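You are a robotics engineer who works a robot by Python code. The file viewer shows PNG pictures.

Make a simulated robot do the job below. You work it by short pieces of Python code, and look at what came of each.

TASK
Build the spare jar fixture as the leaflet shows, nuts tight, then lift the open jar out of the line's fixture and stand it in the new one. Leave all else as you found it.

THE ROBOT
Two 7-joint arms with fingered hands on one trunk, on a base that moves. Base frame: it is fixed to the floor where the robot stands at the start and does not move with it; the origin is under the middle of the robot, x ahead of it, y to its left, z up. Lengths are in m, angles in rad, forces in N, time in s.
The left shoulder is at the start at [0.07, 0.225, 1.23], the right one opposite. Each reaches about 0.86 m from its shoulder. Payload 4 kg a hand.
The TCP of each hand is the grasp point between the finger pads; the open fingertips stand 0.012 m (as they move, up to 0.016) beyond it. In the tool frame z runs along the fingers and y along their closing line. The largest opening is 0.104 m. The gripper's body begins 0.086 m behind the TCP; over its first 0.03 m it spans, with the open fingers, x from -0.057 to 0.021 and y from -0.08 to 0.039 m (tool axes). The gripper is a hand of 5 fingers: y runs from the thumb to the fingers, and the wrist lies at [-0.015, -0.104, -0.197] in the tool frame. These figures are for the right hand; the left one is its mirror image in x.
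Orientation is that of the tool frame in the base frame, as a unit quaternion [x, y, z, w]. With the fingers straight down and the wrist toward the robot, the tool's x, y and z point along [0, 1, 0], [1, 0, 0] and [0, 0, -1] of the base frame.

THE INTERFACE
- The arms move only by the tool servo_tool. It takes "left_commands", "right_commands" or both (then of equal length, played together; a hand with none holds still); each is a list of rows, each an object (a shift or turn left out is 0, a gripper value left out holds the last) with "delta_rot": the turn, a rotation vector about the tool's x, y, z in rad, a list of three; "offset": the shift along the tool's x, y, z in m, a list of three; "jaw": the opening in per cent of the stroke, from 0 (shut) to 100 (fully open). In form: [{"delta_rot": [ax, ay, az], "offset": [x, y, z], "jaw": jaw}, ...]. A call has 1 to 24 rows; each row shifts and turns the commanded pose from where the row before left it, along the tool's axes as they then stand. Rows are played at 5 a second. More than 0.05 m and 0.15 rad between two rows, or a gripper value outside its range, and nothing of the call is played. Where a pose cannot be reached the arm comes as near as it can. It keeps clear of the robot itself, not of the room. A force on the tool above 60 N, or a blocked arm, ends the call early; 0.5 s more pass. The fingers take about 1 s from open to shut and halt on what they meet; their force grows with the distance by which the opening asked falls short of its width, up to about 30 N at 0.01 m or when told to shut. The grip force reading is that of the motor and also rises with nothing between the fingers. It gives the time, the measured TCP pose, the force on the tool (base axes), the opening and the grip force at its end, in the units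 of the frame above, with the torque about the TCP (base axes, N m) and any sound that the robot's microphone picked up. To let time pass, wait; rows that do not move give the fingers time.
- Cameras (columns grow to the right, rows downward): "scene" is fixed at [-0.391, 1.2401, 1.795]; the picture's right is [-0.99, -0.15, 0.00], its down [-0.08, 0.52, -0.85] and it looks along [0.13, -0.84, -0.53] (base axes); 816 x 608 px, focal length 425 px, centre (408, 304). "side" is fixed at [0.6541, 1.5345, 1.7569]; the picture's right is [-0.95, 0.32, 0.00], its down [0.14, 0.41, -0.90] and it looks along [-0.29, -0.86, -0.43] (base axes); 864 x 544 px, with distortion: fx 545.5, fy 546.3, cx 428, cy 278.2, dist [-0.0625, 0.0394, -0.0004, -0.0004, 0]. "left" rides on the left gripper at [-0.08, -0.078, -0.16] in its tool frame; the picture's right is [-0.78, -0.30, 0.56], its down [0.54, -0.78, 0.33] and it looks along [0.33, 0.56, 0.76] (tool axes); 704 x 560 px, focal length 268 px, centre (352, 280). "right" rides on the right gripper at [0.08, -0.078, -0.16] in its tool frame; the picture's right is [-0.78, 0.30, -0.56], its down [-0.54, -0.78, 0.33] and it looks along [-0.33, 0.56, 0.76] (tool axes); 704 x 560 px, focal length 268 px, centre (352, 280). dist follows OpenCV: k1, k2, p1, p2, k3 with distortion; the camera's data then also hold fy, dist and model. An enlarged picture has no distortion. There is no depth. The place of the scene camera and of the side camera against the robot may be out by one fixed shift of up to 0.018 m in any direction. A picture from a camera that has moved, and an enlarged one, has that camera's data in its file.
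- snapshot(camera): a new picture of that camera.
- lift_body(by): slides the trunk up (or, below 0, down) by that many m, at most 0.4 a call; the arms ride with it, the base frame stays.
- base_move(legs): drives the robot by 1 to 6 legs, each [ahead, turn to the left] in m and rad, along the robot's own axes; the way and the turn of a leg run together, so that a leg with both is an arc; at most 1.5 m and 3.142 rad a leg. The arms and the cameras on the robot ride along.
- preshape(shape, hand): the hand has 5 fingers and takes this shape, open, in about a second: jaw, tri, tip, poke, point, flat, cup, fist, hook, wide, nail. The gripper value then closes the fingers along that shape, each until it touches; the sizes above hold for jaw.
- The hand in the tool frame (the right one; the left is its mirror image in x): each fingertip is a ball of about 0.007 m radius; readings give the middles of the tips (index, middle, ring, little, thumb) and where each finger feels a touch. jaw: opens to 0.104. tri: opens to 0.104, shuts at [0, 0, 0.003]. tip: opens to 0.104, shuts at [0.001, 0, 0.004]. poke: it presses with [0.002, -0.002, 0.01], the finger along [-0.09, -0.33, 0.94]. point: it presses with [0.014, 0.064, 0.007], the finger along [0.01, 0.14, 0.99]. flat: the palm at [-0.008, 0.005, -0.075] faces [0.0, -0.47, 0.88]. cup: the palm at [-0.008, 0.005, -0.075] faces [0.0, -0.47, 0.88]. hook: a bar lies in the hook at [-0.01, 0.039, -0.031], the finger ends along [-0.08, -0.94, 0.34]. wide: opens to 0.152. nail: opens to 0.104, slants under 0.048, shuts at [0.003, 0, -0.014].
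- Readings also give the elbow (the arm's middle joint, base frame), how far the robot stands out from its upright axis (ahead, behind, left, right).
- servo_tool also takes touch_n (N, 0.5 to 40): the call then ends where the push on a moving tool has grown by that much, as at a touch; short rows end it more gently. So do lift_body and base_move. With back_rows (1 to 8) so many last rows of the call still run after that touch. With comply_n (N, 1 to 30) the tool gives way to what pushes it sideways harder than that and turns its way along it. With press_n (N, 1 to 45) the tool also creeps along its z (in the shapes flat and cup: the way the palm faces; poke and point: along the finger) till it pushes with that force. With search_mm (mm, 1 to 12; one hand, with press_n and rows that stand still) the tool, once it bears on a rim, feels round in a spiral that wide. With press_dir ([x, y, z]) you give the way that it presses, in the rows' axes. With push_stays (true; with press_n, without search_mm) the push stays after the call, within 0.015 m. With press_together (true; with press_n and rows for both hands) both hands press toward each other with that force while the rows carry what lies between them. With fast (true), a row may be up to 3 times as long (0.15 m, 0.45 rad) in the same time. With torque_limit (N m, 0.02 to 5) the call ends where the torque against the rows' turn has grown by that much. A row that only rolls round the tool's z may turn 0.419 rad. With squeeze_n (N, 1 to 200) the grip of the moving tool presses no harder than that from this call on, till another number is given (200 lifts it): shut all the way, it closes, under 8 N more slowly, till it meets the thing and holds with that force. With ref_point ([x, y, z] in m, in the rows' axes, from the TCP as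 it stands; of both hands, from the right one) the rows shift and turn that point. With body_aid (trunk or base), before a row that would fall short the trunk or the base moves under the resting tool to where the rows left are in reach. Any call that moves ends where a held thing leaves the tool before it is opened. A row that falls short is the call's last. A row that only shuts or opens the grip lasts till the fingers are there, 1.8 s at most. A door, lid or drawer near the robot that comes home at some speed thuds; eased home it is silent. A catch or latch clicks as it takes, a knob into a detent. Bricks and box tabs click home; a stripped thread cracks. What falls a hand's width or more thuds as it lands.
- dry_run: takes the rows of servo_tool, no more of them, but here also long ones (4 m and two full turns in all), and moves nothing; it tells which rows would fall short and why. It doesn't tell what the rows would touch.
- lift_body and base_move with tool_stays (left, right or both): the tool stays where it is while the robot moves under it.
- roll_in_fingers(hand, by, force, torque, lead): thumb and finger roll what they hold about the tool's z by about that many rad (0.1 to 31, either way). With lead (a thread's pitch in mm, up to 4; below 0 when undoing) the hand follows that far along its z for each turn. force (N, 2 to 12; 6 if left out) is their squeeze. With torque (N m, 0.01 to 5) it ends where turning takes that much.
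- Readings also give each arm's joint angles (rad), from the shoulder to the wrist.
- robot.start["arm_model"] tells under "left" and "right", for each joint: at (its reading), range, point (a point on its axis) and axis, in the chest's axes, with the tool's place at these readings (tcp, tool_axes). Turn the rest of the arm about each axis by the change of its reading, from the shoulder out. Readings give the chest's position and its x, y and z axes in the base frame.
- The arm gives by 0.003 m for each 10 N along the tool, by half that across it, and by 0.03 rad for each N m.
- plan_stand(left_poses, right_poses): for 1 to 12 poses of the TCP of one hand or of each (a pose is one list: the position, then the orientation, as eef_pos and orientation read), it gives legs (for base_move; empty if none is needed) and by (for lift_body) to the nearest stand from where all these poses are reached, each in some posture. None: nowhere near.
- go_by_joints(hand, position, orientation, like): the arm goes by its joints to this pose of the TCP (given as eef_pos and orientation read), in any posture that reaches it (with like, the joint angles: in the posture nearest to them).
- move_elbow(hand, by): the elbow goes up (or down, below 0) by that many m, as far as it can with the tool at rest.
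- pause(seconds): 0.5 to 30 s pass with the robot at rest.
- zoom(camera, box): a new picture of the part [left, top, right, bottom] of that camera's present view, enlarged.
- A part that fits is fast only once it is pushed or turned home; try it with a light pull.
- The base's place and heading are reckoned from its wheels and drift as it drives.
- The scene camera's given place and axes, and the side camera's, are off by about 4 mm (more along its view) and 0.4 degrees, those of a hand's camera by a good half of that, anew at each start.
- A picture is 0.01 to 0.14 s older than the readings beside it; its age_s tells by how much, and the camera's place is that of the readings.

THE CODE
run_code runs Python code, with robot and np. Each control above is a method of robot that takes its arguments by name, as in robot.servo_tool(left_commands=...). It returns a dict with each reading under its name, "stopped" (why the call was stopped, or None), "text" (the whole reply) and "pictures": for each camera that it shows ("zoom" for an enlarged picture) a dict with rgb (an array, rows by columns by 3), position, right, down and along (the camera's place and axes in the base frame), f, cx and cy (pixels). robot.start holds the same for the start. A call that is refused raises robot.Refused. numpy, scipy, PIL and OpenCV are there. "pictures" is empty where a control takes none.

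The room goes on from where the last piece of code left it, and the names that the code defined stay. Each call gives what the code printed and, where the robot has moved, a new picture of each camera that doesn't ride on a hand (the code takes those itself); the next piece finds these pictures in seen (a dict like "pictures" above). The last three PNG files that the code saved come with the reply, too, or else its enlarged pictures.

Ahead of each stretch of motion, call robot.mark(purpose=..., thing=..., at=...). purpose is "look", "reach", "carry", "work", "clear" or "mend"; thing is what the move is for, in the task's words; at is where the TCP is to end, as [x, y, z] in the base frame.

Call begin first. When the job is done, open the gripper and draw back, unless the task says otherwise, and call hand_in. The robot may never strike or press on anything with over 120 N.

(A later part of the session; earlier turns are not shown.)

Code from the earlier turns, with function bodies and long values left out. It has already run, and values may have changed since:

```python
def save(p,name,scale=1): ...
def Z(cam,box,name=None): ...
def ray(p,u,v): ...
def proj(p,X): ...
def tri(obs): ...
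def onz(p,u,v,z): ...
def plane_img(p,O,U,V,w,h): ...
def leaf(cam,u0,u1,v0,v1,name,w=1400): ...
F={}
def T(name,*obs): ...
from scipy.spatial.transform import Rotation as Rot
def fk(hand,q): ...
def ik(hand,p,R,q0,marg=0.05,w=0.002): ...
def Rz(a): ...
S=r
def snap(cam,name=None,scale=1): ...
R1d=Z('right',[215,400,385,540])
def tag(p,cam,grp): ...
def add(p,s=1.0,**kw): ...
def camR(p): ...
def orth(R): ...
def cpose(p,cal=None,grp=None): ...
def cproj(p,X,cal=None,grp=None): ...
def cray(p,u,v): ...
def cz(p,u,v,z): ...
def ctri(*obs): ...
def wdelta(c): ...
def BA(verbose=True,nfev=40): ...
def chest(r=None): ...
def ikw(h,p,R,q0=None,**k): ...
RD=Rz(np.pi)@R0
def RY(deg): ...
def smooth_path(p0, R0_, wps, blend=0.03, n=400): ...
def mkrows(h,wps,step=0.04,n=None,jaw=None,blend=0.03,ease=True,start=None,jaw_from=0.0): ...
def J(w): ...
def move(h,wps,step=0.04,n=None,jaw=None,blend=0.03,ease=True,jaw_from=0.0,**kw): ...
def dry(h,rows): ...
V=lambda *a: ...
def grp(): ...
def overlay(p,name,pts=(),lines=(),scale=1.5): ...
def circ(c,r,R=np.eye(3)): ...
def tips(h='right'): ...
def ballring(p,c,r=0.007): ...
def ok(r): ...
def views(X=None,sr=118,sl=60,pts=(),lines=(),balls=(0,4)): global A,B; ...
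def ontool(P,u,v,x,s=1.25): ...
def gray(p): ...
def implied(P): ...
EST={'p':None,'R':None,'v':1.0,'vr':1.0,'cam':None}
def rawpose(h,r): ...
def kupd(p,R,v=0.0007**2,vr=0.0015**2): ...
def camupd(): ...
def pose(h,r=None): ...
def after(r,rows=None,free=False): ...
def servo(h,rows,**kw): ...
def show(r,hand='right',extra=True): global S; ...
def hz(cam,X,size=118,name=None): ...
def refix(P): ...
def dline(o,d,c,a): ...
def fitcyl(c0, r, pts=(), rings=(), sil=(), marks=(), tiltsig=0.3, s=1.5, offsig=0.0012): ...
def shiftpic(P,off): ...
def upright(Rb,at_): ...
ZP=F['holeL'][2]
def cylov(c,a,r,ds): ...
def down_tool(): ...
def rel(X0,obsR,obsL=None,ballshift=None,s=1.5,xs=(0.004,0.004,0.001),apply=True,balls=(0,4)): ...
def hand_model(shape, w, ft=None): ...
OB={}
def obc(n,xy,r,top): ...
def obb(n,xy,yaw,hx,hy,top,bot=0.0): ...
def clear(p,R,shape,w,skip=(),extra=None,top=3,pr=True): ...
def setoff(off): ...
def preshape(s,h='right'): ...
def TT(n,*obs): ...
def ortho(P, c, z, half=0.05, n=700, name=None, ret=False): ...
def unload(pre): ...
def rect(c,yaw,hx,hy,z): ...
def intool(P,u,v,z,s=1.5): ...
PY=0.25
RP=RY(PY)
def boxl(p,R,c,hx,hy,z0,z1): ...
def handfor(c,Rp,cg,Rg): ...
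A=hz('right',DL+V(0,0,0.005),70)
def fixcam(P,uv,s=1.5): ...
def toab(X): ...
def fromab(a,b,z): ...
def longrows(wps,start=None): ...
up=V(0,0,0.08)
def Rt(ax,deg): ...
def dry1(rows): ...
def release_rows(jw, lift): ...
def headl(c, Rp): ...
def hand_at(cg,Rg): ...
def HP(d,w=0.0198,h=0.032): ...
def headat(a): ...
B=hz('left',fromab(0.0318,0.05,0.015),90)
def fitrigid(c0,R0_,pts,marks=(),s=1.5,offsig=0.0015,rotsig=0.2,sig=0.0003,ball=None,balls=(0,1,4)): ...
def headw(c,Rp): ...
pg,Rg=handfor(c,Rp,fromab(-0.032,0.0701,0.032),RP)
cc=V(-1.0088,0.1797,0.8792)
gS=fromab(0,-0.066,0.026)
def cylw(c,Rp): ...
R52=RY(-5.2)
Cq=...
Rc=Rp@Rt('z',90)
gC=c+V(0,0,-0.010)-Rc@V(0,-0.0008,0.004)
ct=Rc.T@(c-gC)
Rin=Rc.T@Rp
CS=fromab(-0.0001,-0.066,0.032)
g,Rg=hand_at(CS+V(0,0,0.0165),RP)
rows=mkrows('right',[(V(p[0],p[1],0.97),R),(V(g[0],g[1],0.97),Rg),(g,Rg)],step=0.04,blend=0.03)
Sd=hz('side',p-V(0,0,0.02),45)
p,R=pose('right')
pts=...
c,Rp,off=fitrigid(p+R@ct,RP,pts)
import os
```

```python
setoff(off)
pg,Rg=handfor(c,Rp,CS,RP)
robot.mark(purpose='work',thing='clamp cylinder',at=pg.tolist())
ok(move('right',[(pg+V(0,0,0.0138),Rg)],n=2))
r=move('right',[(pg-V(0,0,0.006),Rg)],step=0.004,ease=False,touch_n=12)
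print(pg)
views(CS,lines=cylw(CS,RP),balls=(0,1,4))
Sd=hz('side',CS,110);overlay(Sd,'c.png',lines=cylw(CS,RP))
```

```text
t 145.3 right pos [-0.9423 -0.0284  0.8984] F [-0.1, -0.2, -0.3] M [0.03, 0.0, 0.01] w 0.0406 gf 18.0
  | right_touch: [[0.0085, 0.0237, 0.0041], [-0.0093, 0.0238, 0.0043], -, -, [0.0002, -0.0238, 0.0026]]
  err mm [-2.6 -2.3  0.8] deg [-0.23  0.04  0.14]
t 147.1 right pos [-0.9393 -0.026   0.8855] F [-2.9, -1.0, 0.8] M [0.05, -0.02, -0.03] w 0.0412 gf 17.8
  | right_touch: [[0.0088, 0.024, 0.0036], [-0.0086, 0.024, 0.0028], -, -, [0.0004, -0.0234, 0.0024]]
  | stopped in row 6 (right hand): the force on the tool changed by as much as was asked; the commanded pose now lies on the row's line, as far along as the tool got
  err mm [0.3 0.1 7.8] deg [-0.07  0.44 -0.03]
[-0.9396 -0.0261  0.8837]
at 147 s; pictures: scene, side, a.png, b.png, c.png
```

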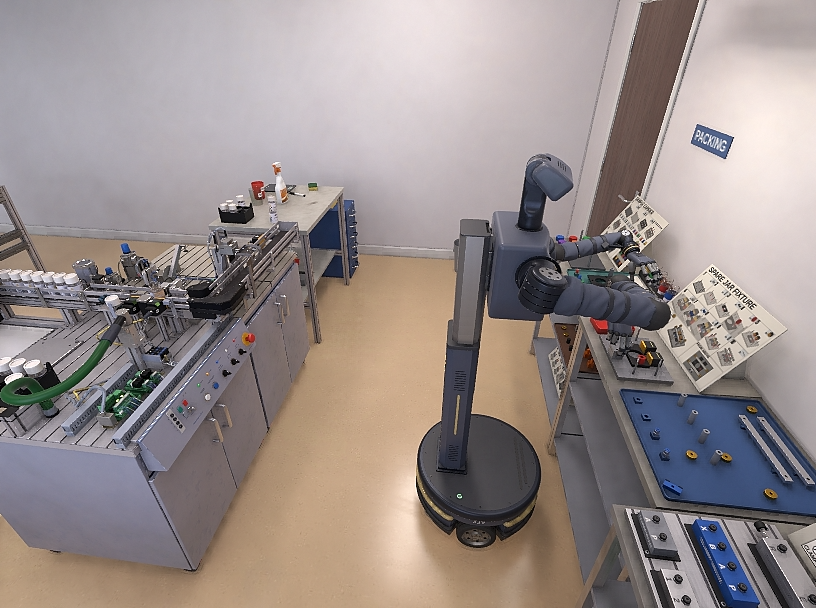

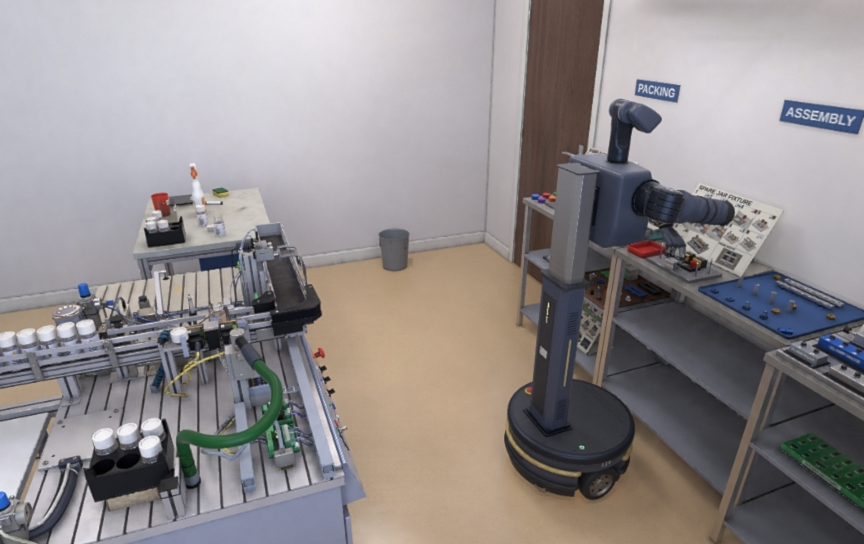

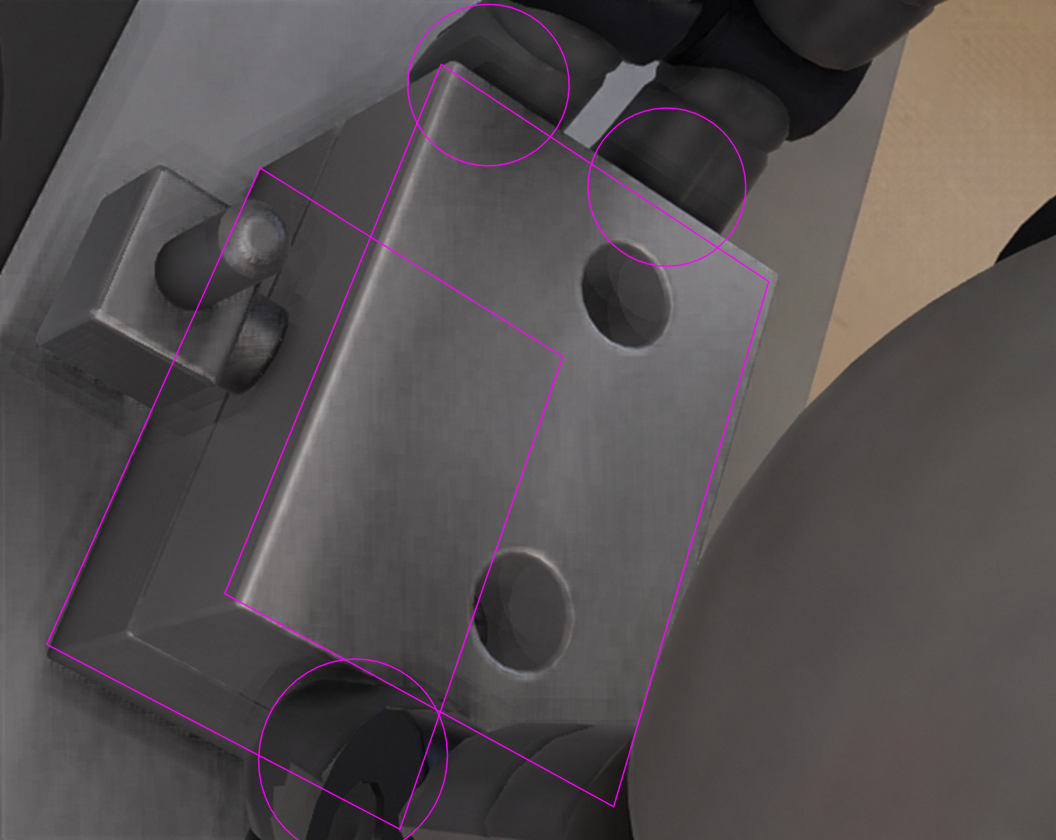

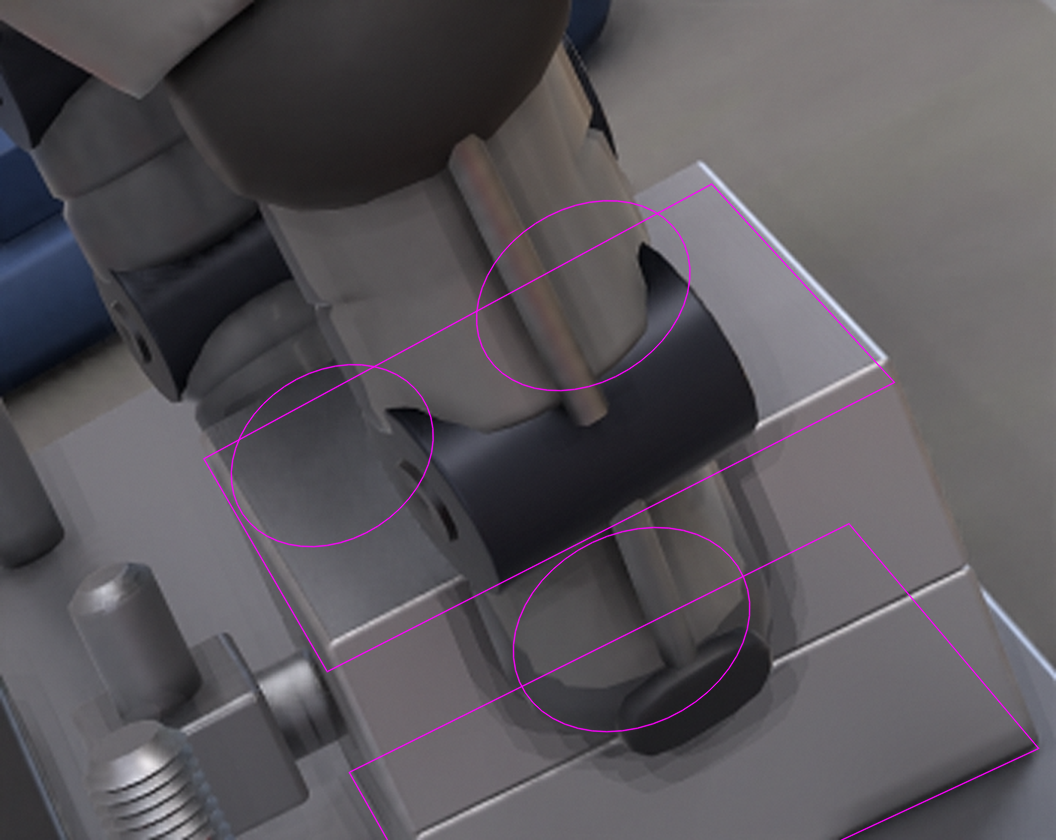

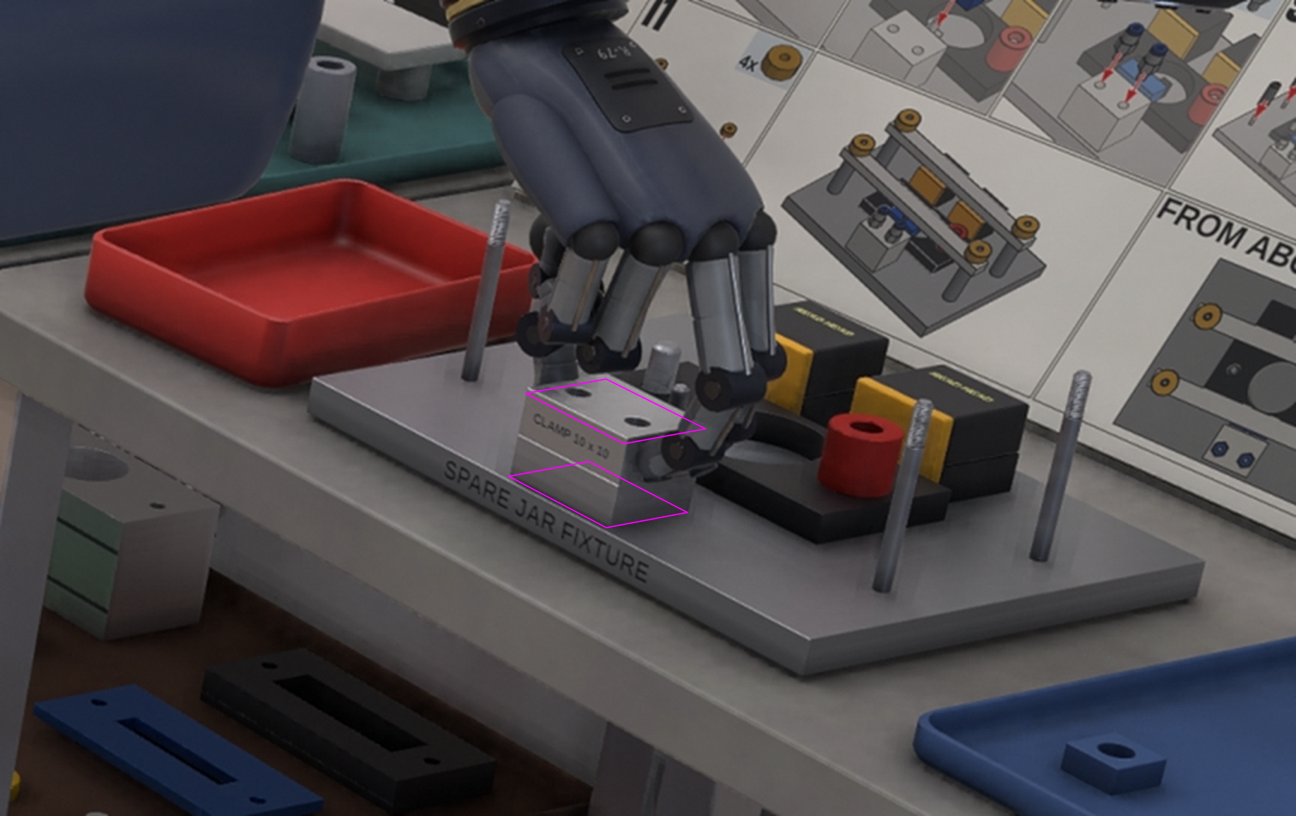

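```python
X=fromab(-0.0235,-0.07,0.004)
B2=hz('left',X,50);overlay(B2,'b.png',lines=cylw(CS,RP))
Sd=hz('side',fromab(0.01,-0.075,0.01),45);overlay(Sd,'c.png')
Sc=hz('scene',fromab(0.01,-0.07,0.01),40);overlay(Sc,'a.png')
print(S['text'])
```

```text
time: 147.1
left_eef_pos: [-1.0914, -0.3355, 0.9807]
left_orientation: [-0.151, 0.954, 0.257, -0.04]
left_ft_force: [0.8, 0.1, -0.4]
left_moment: [-0.01, 0.04, 0.01]
left_gripper_width: 0.104
left_grip_force: 0.1
left_shape: jaw
left_fingertips: [[-0.0059, 0.0586, 0.0028], [0.0107, 0.0599, 0.0037], [0.0277, 0.0597, 0.0005], [0.0426, 0.0575, -0.0193], [0.0, -0.0594, 0.0013]]
left_joint angles: [0.665, 0.684, -0.099, 1.094, 1.775, -1.593, -1.339]
left_elbow: [-0.7527, -0.4389, 1.0484]
right_eef_pos: [-0.9391, -0.0258, 0.8856]
right_orientation: [-0.002, 1.0, -0.003, 0.0]
right_ft_force: [-2.9, -1.0, 0.8]
right_moment: [0.05, -0.02, -0.03]
right_gripper_width: 0.0412
right_grip_force: 17.8
right_shape: tri
right_fingertips: [[0.0095, 0.0281, 0.0044], [-0.0093, 0.0283, 0.0025], [-0.0254, -0.0036, -0.0664], [-0.0366, -0.0058, -0.0701], [0.0005, -0.0288, 0.0032]]
right_touch: [[0.0088, 0.024, 0.0036], [-0.0086, 0.024, 0.0028], -, -, [0.0004, -0.0234, 0.0024]]
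right_joint angles: [1.339, -0.082, -1.789, 1.428, -1.778, 1.986, -0.003]
right_elbow: [-0.907, 0.1728, 1.1602]
right joints allow a turn about the tool's z of: [3.316, -3.142]
trunk travel left (down, up): [-0.731, 0.209]
robot x, y, heading: [-0.5141, -0.0058, -3.127]
stands out: [0.643, 0.27, 0.568, 0.308]
chest position: [-0.5143, -0.0004, 1.2358]
chest axes: [[-0.9999, -0.0152, -0.0003], [0.0152, -0.9999, -0.0002], [-0.0003, -0.0002, 1.0]]
stopped in row 6 (right hand): the force on the tool changed by as much as was asked; the commanded pose now lies on the row's line, as far along as the tool got
at 147 s; pictures: b.png, c.png, a.png
```

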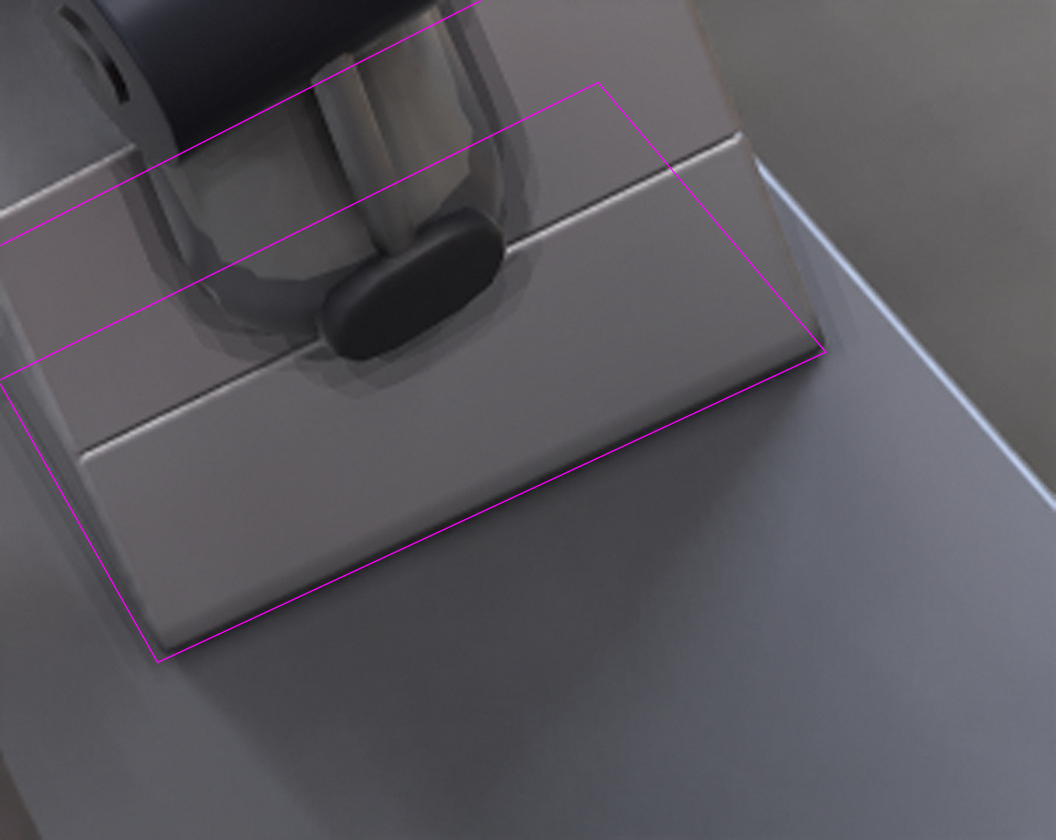

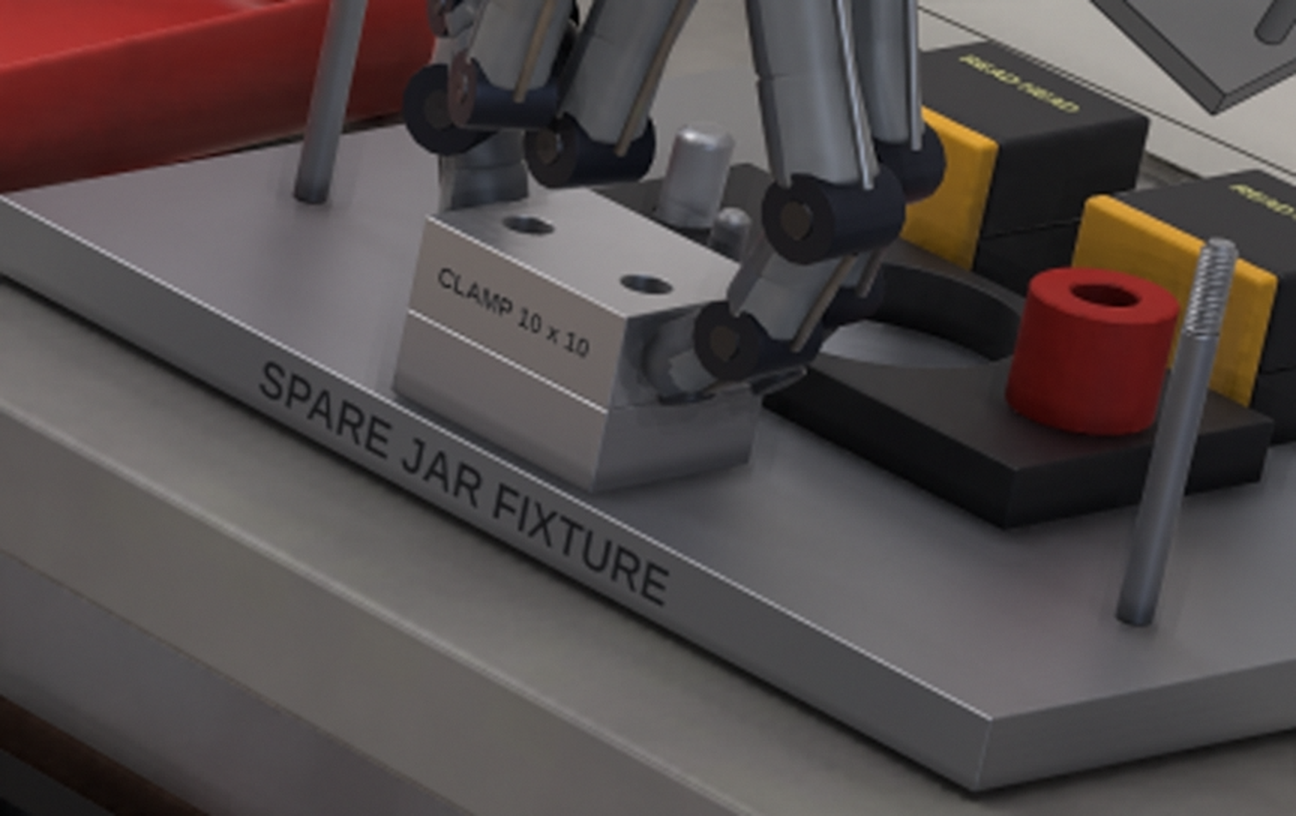

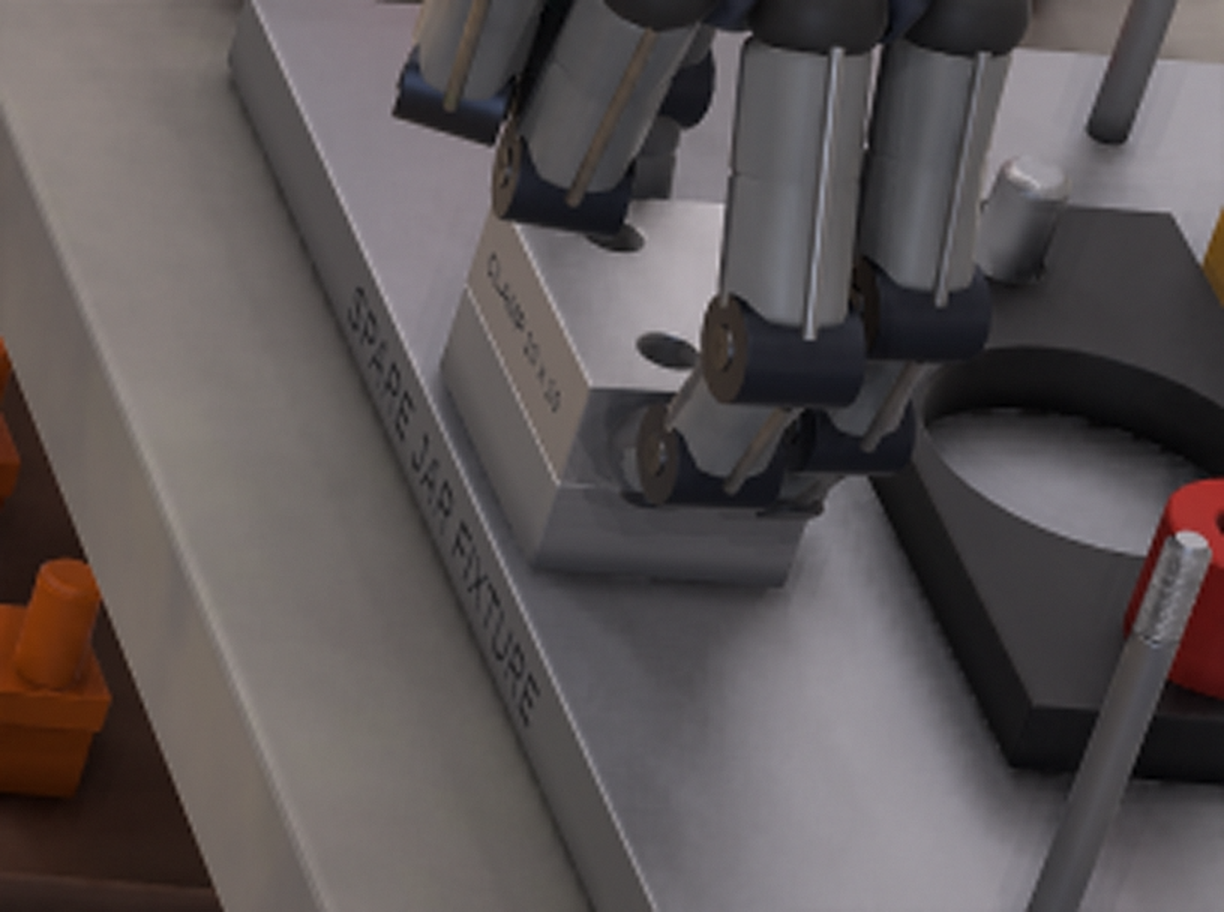

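```python
print({k:np.round(v,4).tolist() for k,v in F.items()})
Jc=hz('scene',F['jaw'] if 'jaw' in F else V(-0.9345,0.499,0.857),50);overlay(Jc,'a.png')
Js=hz('side',V(-0.9345,0.499,0.857),50);overlay(Js,'b.png')
Lf=hz('side',V(-1.2,-0.04,0.95),110);overlay(Lf,'c.png')
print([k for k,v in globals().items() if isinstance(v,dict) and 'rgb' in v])
```

```text
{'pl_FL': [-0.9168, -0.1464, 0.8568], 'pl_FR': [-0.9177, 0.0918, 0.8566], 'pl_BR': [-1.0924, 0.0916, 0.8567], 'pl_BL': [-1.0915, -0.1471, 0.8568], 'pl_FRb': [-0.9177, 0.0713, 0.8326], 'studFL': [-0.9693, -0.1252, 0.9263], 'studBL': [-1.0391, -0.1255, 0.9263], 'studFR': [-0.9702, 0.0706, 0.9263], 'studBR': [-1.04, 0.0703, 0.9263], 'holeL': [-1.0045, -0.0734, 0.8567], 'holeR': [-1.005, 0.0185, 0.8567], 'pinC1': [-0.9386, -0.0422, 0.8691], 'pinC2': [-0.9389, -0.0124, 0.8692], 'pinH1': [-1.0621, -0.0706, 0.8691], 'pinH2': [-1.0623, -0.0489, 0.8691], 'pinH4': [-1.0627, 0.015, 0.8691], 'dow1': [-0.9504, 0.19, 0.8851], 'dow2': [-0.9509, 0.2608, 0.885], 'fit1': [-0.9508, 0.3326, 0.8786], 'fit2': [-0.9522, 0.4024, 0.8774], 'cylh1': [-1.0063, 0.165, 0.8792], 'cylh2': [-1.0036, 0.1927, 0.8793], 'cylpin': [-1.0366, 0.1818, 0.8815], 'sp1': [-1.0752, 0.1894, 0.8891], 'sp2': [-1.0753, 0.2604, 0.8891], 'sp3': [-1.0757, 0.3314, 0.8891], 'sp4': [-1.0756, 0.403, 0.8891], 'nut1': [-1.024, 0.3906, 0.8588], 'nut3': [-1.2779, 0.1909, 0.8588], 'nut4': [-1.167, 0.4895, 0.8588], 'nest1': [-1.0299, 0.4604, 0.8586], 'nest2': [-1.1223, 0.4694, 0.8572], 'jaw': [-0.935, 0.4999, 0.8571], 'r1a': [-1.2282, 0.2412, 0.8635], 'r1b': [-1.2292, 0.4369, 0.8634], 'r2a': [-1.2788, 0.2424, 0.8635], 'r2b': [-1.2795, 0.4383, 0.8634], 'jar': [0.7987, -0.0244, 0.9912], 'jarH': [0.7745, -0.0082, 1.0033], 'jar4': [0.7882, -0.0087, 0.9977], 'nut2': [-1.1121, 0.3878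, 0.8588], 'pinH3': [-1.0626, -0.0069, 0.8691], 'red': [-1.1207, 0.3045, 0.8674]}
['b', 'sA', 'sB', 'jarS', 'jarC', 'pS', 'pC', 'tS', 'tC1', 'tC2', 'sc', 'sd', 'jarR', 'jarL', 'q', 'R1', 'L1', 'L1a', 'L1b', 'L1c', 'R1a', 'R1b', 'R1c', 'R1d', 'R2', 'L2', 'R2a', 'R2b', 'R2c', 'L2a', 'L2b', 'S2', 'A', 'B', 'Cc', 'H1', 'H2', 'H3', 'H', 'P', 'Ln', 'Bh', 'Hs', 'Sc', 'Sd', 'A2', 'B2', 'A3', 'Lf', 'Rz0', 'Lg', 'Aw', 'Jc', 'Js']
at 147 s; pictures: a.png, b.png, c.png
```

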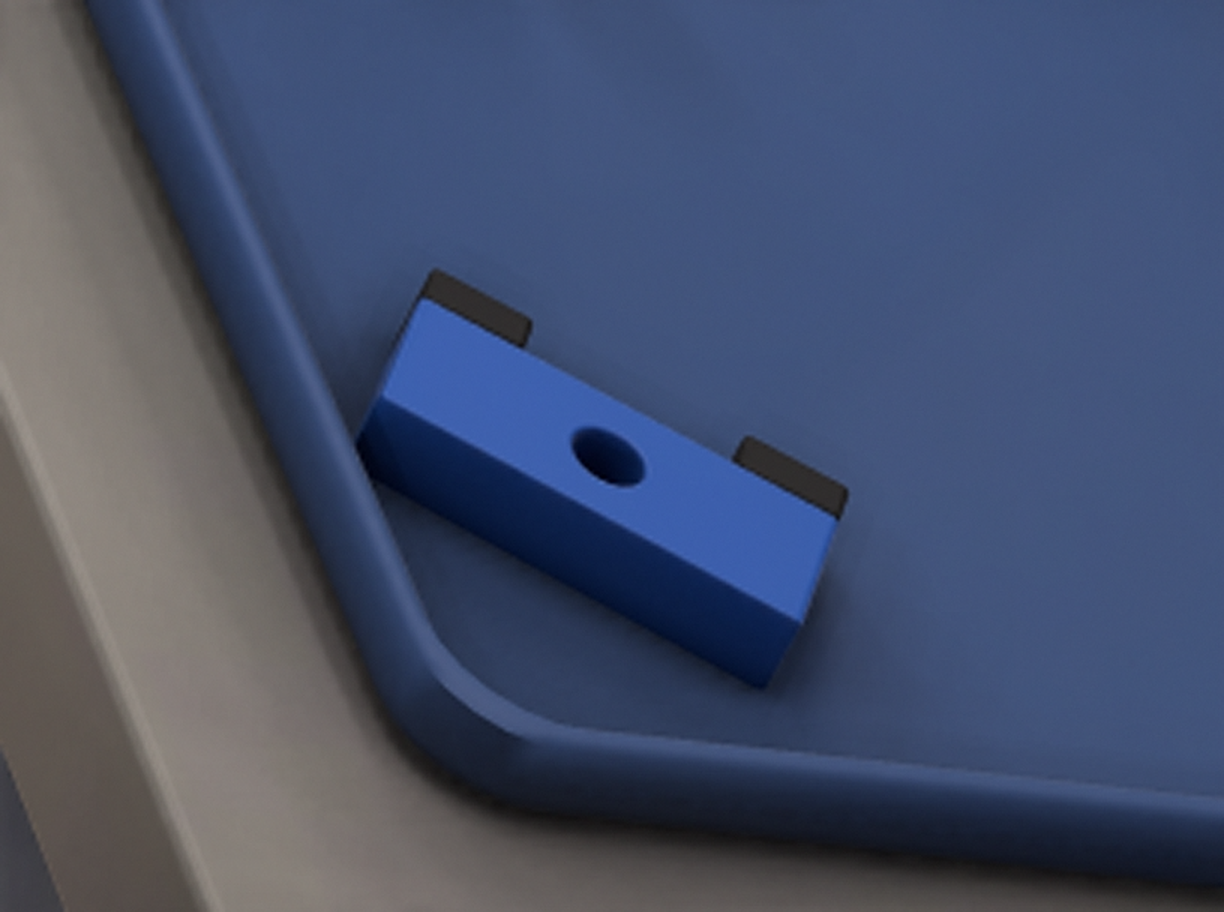

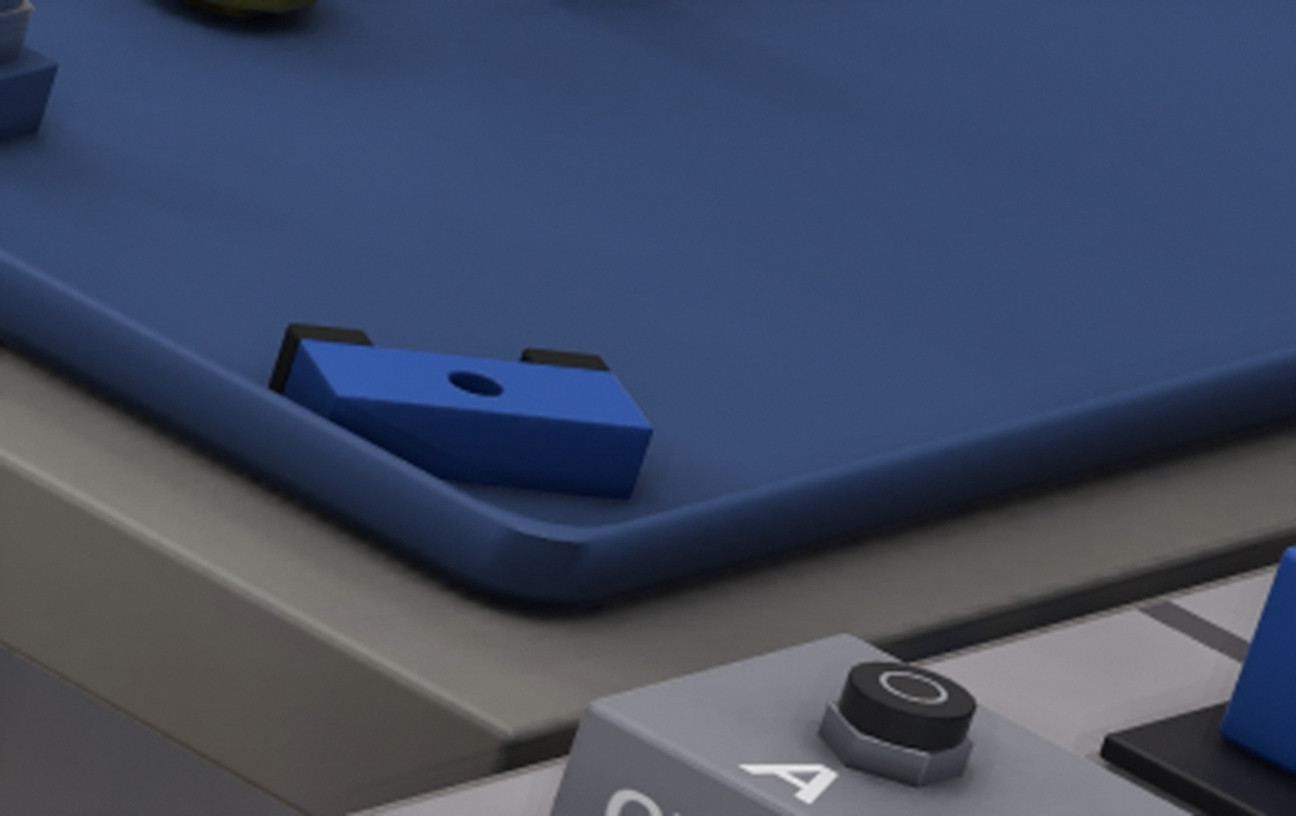

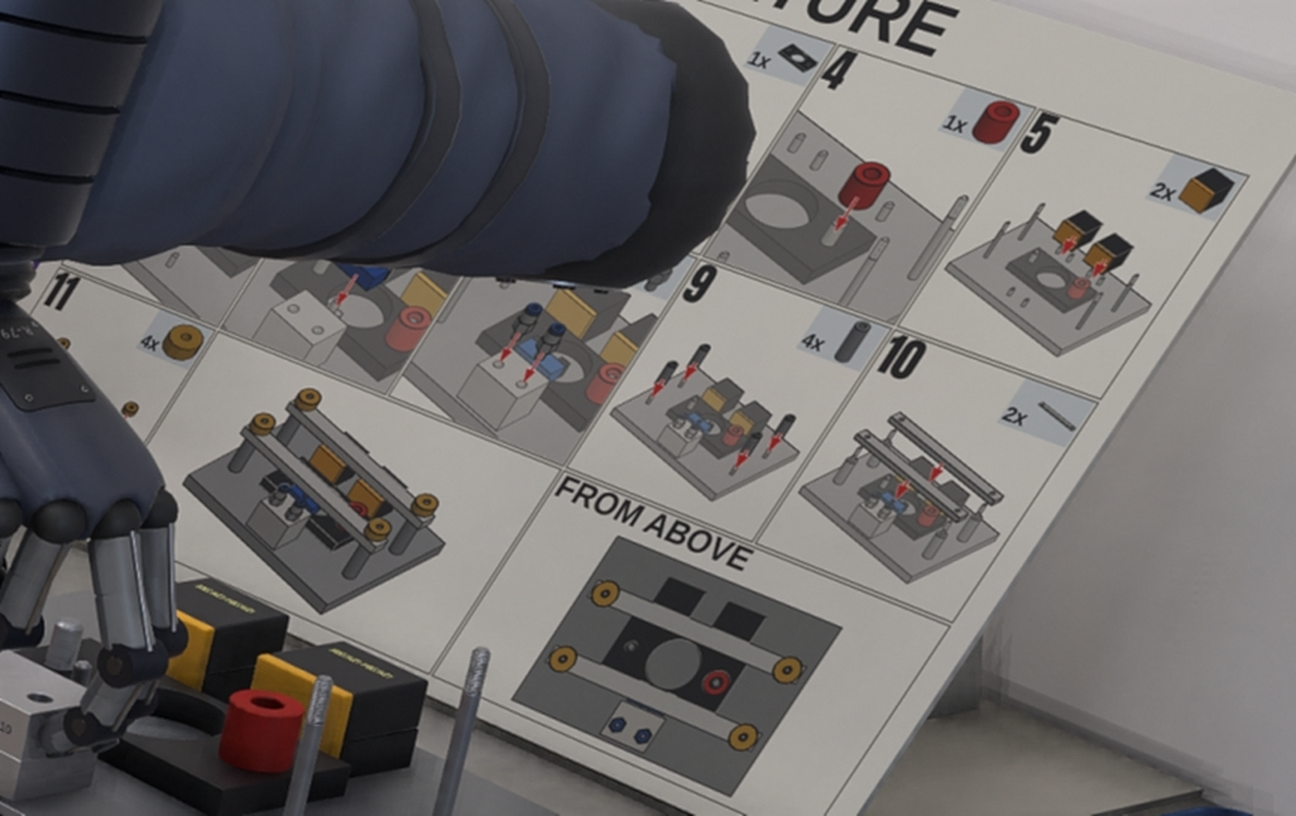

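```python
s=1.5
pr={'n_pad':((424,297),(302,339)),'n_back':((384,397),(336,398)),'f_back':((802,622),(651,429)),'f_pad':((839,518),(611,371)),'hole':((608,456),(475,384)),'pn':((433,268),(290,323)),'pf':((849,488),(601,355)),'bot':((765,688),(631,498))}
JT={}
for k,(a_,b_) in pr.items():
    X,e=ctri((Jc,a_[0]/s,a_[1]/s),(Js,b_[0]/s,b_[1]/s));JT[k]=cz(Jc,a_[0]/s,a_[1]/s,0.8571);print(k,X,e*1000,JT[k])
for k,uv in {'pni':(532,321),'pfi':(747,435)}.items(): JT[k]=cz(Jc,uv[0]/s,uv[1]/s,0.8571)
u=JT['f_back']-JT['n_back']+JT['f_pad']-JT['n_pad'];u/=np.linalg.norm(u);w=np.cross([0,0,1],u)
print(u,w,np.degrees(np.arctan2(u[1],u[0])))
for k in JT: print(k,(np.array([(JT[k]-JT['hole'])@u,(JT[k]-JT['hole'])@w])*1000).round(1))
# rim
for uv in [(130,40),(300,400),(420,650),(520,725),(800,752),(1200,795)]:
    X=cz(Jc,uv[0]/s,uv[1]/s,0.853);print(uv,X,(np.array([(X-JT['hole'])@u,(X-JT['hole'])@w])*1000).round(1))
for k in OB: print(k,OB[k])
overlay(R1d,'a.png',pts=list(JT.values()))
```

```text
n_pad [-0.9229  0.4828  0.8575] [0.0073 0.0073] [-0.9231  0.4824  0.8571]
n_back [-0.9149  0.4949  0.8563] [0.0392 0.0392] [-0.9144  0.4956  0.8571]
f_back [-0.9473  0.5172  0.8569] [0.0981 0.0981] [-0.9472  0.5175  0.8571]
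f_pad [-0.9557  0.5045  0.8574] [0.0981 0.0981] [-0.9559  0.5044  0.8571]
hole [-0.9349  0.5     0.8573] [0.0177 0.0177] [-0.935   0.4999  0.8571]
pn [-0.9251  0.4791  0.8576] [0.0236 0.0236] [-0.9254  0.4786  0.8571]
pf [-0.958   0.501   0.8577] [0.0024 0.0024] [-0.9584  0.5006  0.8571]
bot [-0.9471  0.5176  0.8461] [0.0513 0.0513] [-0.9403  0.5259  0.8571]
[-0.831   0.5563  0.    ] [-0.5563 -0.831   0.    ] 146.20193690683686
n_pad [-19.5   7.9]
n_back [-19.5  -7.9]
f_back [19.9 -7.9]
f_pad [19.9  7.9]
hole [0. 0.]
pn [-19.8  12.3]
pf [19.8 12.4]
bot [ 18.9 -18.6]
pni [-10.2  12.3]
pfi [10.3 12.3]
(130, 40) [-0.906   0.4497  0.853 ] [-52.   25.6]
(300, 400) [-0.9079  0.4939  0.853 ] [-25.8 -10.1]
(420, 650) [-0.9094  0.5228  0.853 ] [ -8.5 -33.3]
(520, 725) [-0.9163  0.5304  0.853 ] [  1.5 -35.8]
(800, 752) [-0.9435  0.5299  0.853 ] [ 23.7 -20.2]
(1200, 795) [-0.9818  0.5297  0.853 ] [55.5  1.3]
studFL ('c', array([-0.9693, -0.1252]), 0.0036, np.float64(0.9262582309199312))
studFR ('c', array([-0.9702,  0.0706]), 0.0036, np.float64(0.9263451571966146))
studBL ('c', array([-1.0391, -0.1255]), 0.0036, np.float64(0.9262627734477374))
studBR ('c', array([-1.04  ,  0.0703]), 0.0036, np.float64(0.9262706484984226))
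pinC1 ('c', array([-0.9386, -0.0422]), 0.0035, np.float64(0.8691216814319057))
pinC2 ('c', array([-0.9389, -0.0124]), 0.0035, np.float64(0.8692292249733172))
pinH1 ('c', array([-1.0621, -0.0706]), 0.0035, np.float64(0.8691087324054209))
pinH2 ('c', array([-1.0623, -0.0489]), 0.0035, np.float64(0.8691477129305879))
pinH3 ('c', array([-1.0626, -0.0069]), 0.0035, np.float64(0.8690646388433211))
pinH4 ('c', array([-1.0627,  0.015 ]), 0.0035, np.float64(0.8690566939164218))
dowL ('c', array([-1.0045, -0.0734]), 0.005, np.float64(0.8857458595337326))
sp1 ('c', array([-1.0752,  0.1894]), 0.008, np.float64(0.8890967581699155))
nut1 ('c', array([-1.024 ,  0.3906]), 0.0135, 0.858)
sp2 ('c', array([-1.0753,  0.2604]), 0.008, np.float64(0.8890967581699155))
nut2 ('c', array([-1.1121,  0.3878]), 0.0135, 0.858)
sp3 ('c', array([-1.0757,  0.3314]), 0.008, np.float64(0.8890967581699155))
nut3 ('c', array([-1.2779,  0.1909]), 0.0135, 0.858)
sp4 ('c', array([-1.0756,  0.403 ]), 0.008, np.float64(0.8890967581699155))
nut4 ('c', array([-1.167 ,  0.4895]), 0.0135, 0.858)
fit1 ('c', array([-0.9508,  0.3326]), 0.008, 0.879)
fit2 ('c', array([-0.9522,  0.4024]), 0.008, 0.879)
cyl ('b', array([-1.009,  0.18 ]), np.float64(-0.08726646259971647), 0.018, 0.0235, 0.879, 0.0)
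dowR ('c', array([-1.005 ,  0.0185]), 0.005, np.float64(0.8857458595337326))
nest ('b', array([-1.0048, -0.0275]), np.float64(0.004363323129985824), 0.029, 0.062, np.float64(0.8677458595337326), 0.0)
red ('c', array([-1.005 ,  0.0185]), 0.012, np.float64(0.8897458595337326))
headR ('b', array([-1.0554,  0.0041]), np.float64(0.004363323129985824), 0.0197, 0.02, np.float64(0.8887458595337326), 0.0)
rail1 ('b', array([-1.228,  0.339]), 0, 0.009, 0.112, 0.8633, 0.0)
rail2 ('b', array([-1.2785,  0.34  ]), 0, 0.009, 0.112, 0.8633, 0.0)
headL ('b', array([-1.0551, -0.0597]), np.float64(0.004363323129985824), 0.0197, 0.02, np.float64(0.8887458595337326), 0.0)
at 147 s; pictures: a.png
```

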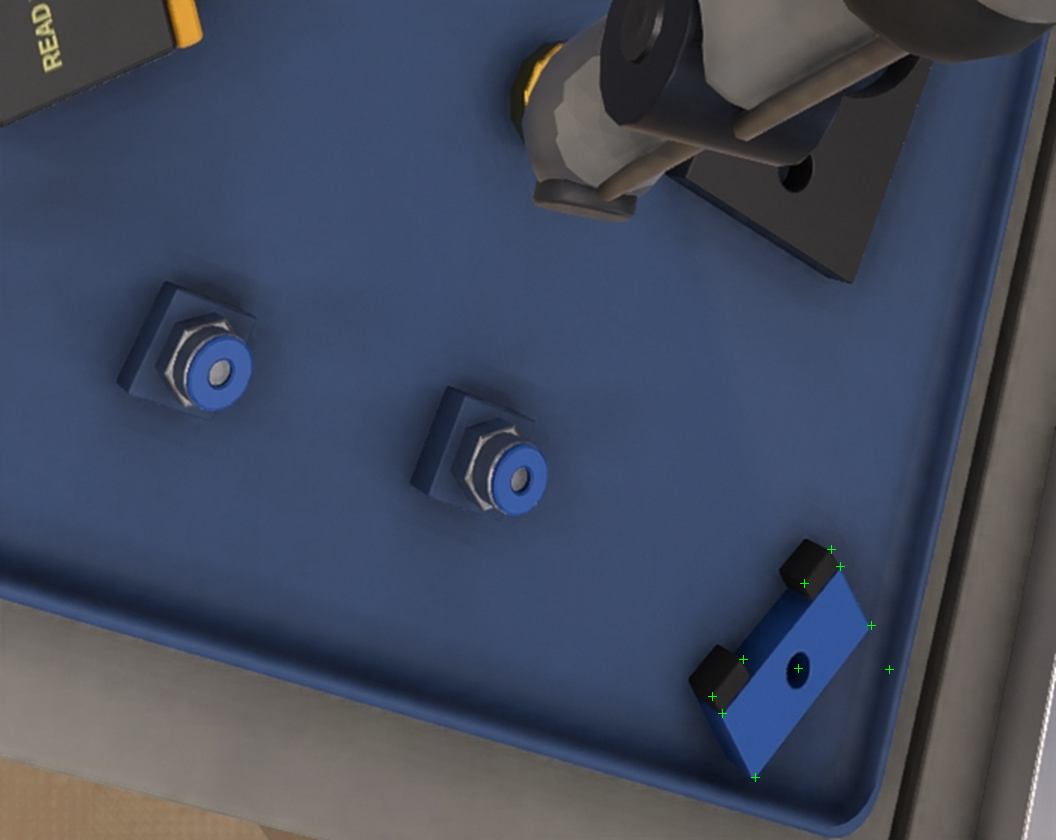

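```python
Nc=hz('scene',V(-0.93,0.56,0.87),150);overlay(Nc,'a.png')
Ns=hz('side',V(-0.93,0.56,0.87),150);overlay(Ns,'b.png')
yawJ=np.degrees(np.arctan2(-w[1],-w[0]))-180;print(yawJ,RY(yawJ)[:,1],-w)
p,R=pose('right');JH=JT['hole']
for a_ in [[(p+V(0,0,0.08),R),(JH+V(0,0,0.06),RY(yawJ)),(JH+V(0,0,0.002),RY(yawJ)),(JH+V(0,0,0.1),RY(yawJ)),(fromab(0,-0.038,0.1),RY(-179.75)),(fromab(0,-0.038,0.04),RY(-179.75))]]:
    dry('right',longrows(a_))
```

```text
-123.79806309316314 [0.5563 0.831  0.    ] [ 0.5563  0.831  -0.    ]
every row is in reach
right fingertips at the last pose, as now bent (base frame): [[-0.938, -0.018, 0.892], [-0.938, -0.036, 0.893], [-0.97, -0.052, 0.962], [-0.972, -0.064, 0.966], [-0.995, -0.027, 0.893]]
at 147 s; pictures: scene, side, a.png, b.png
```

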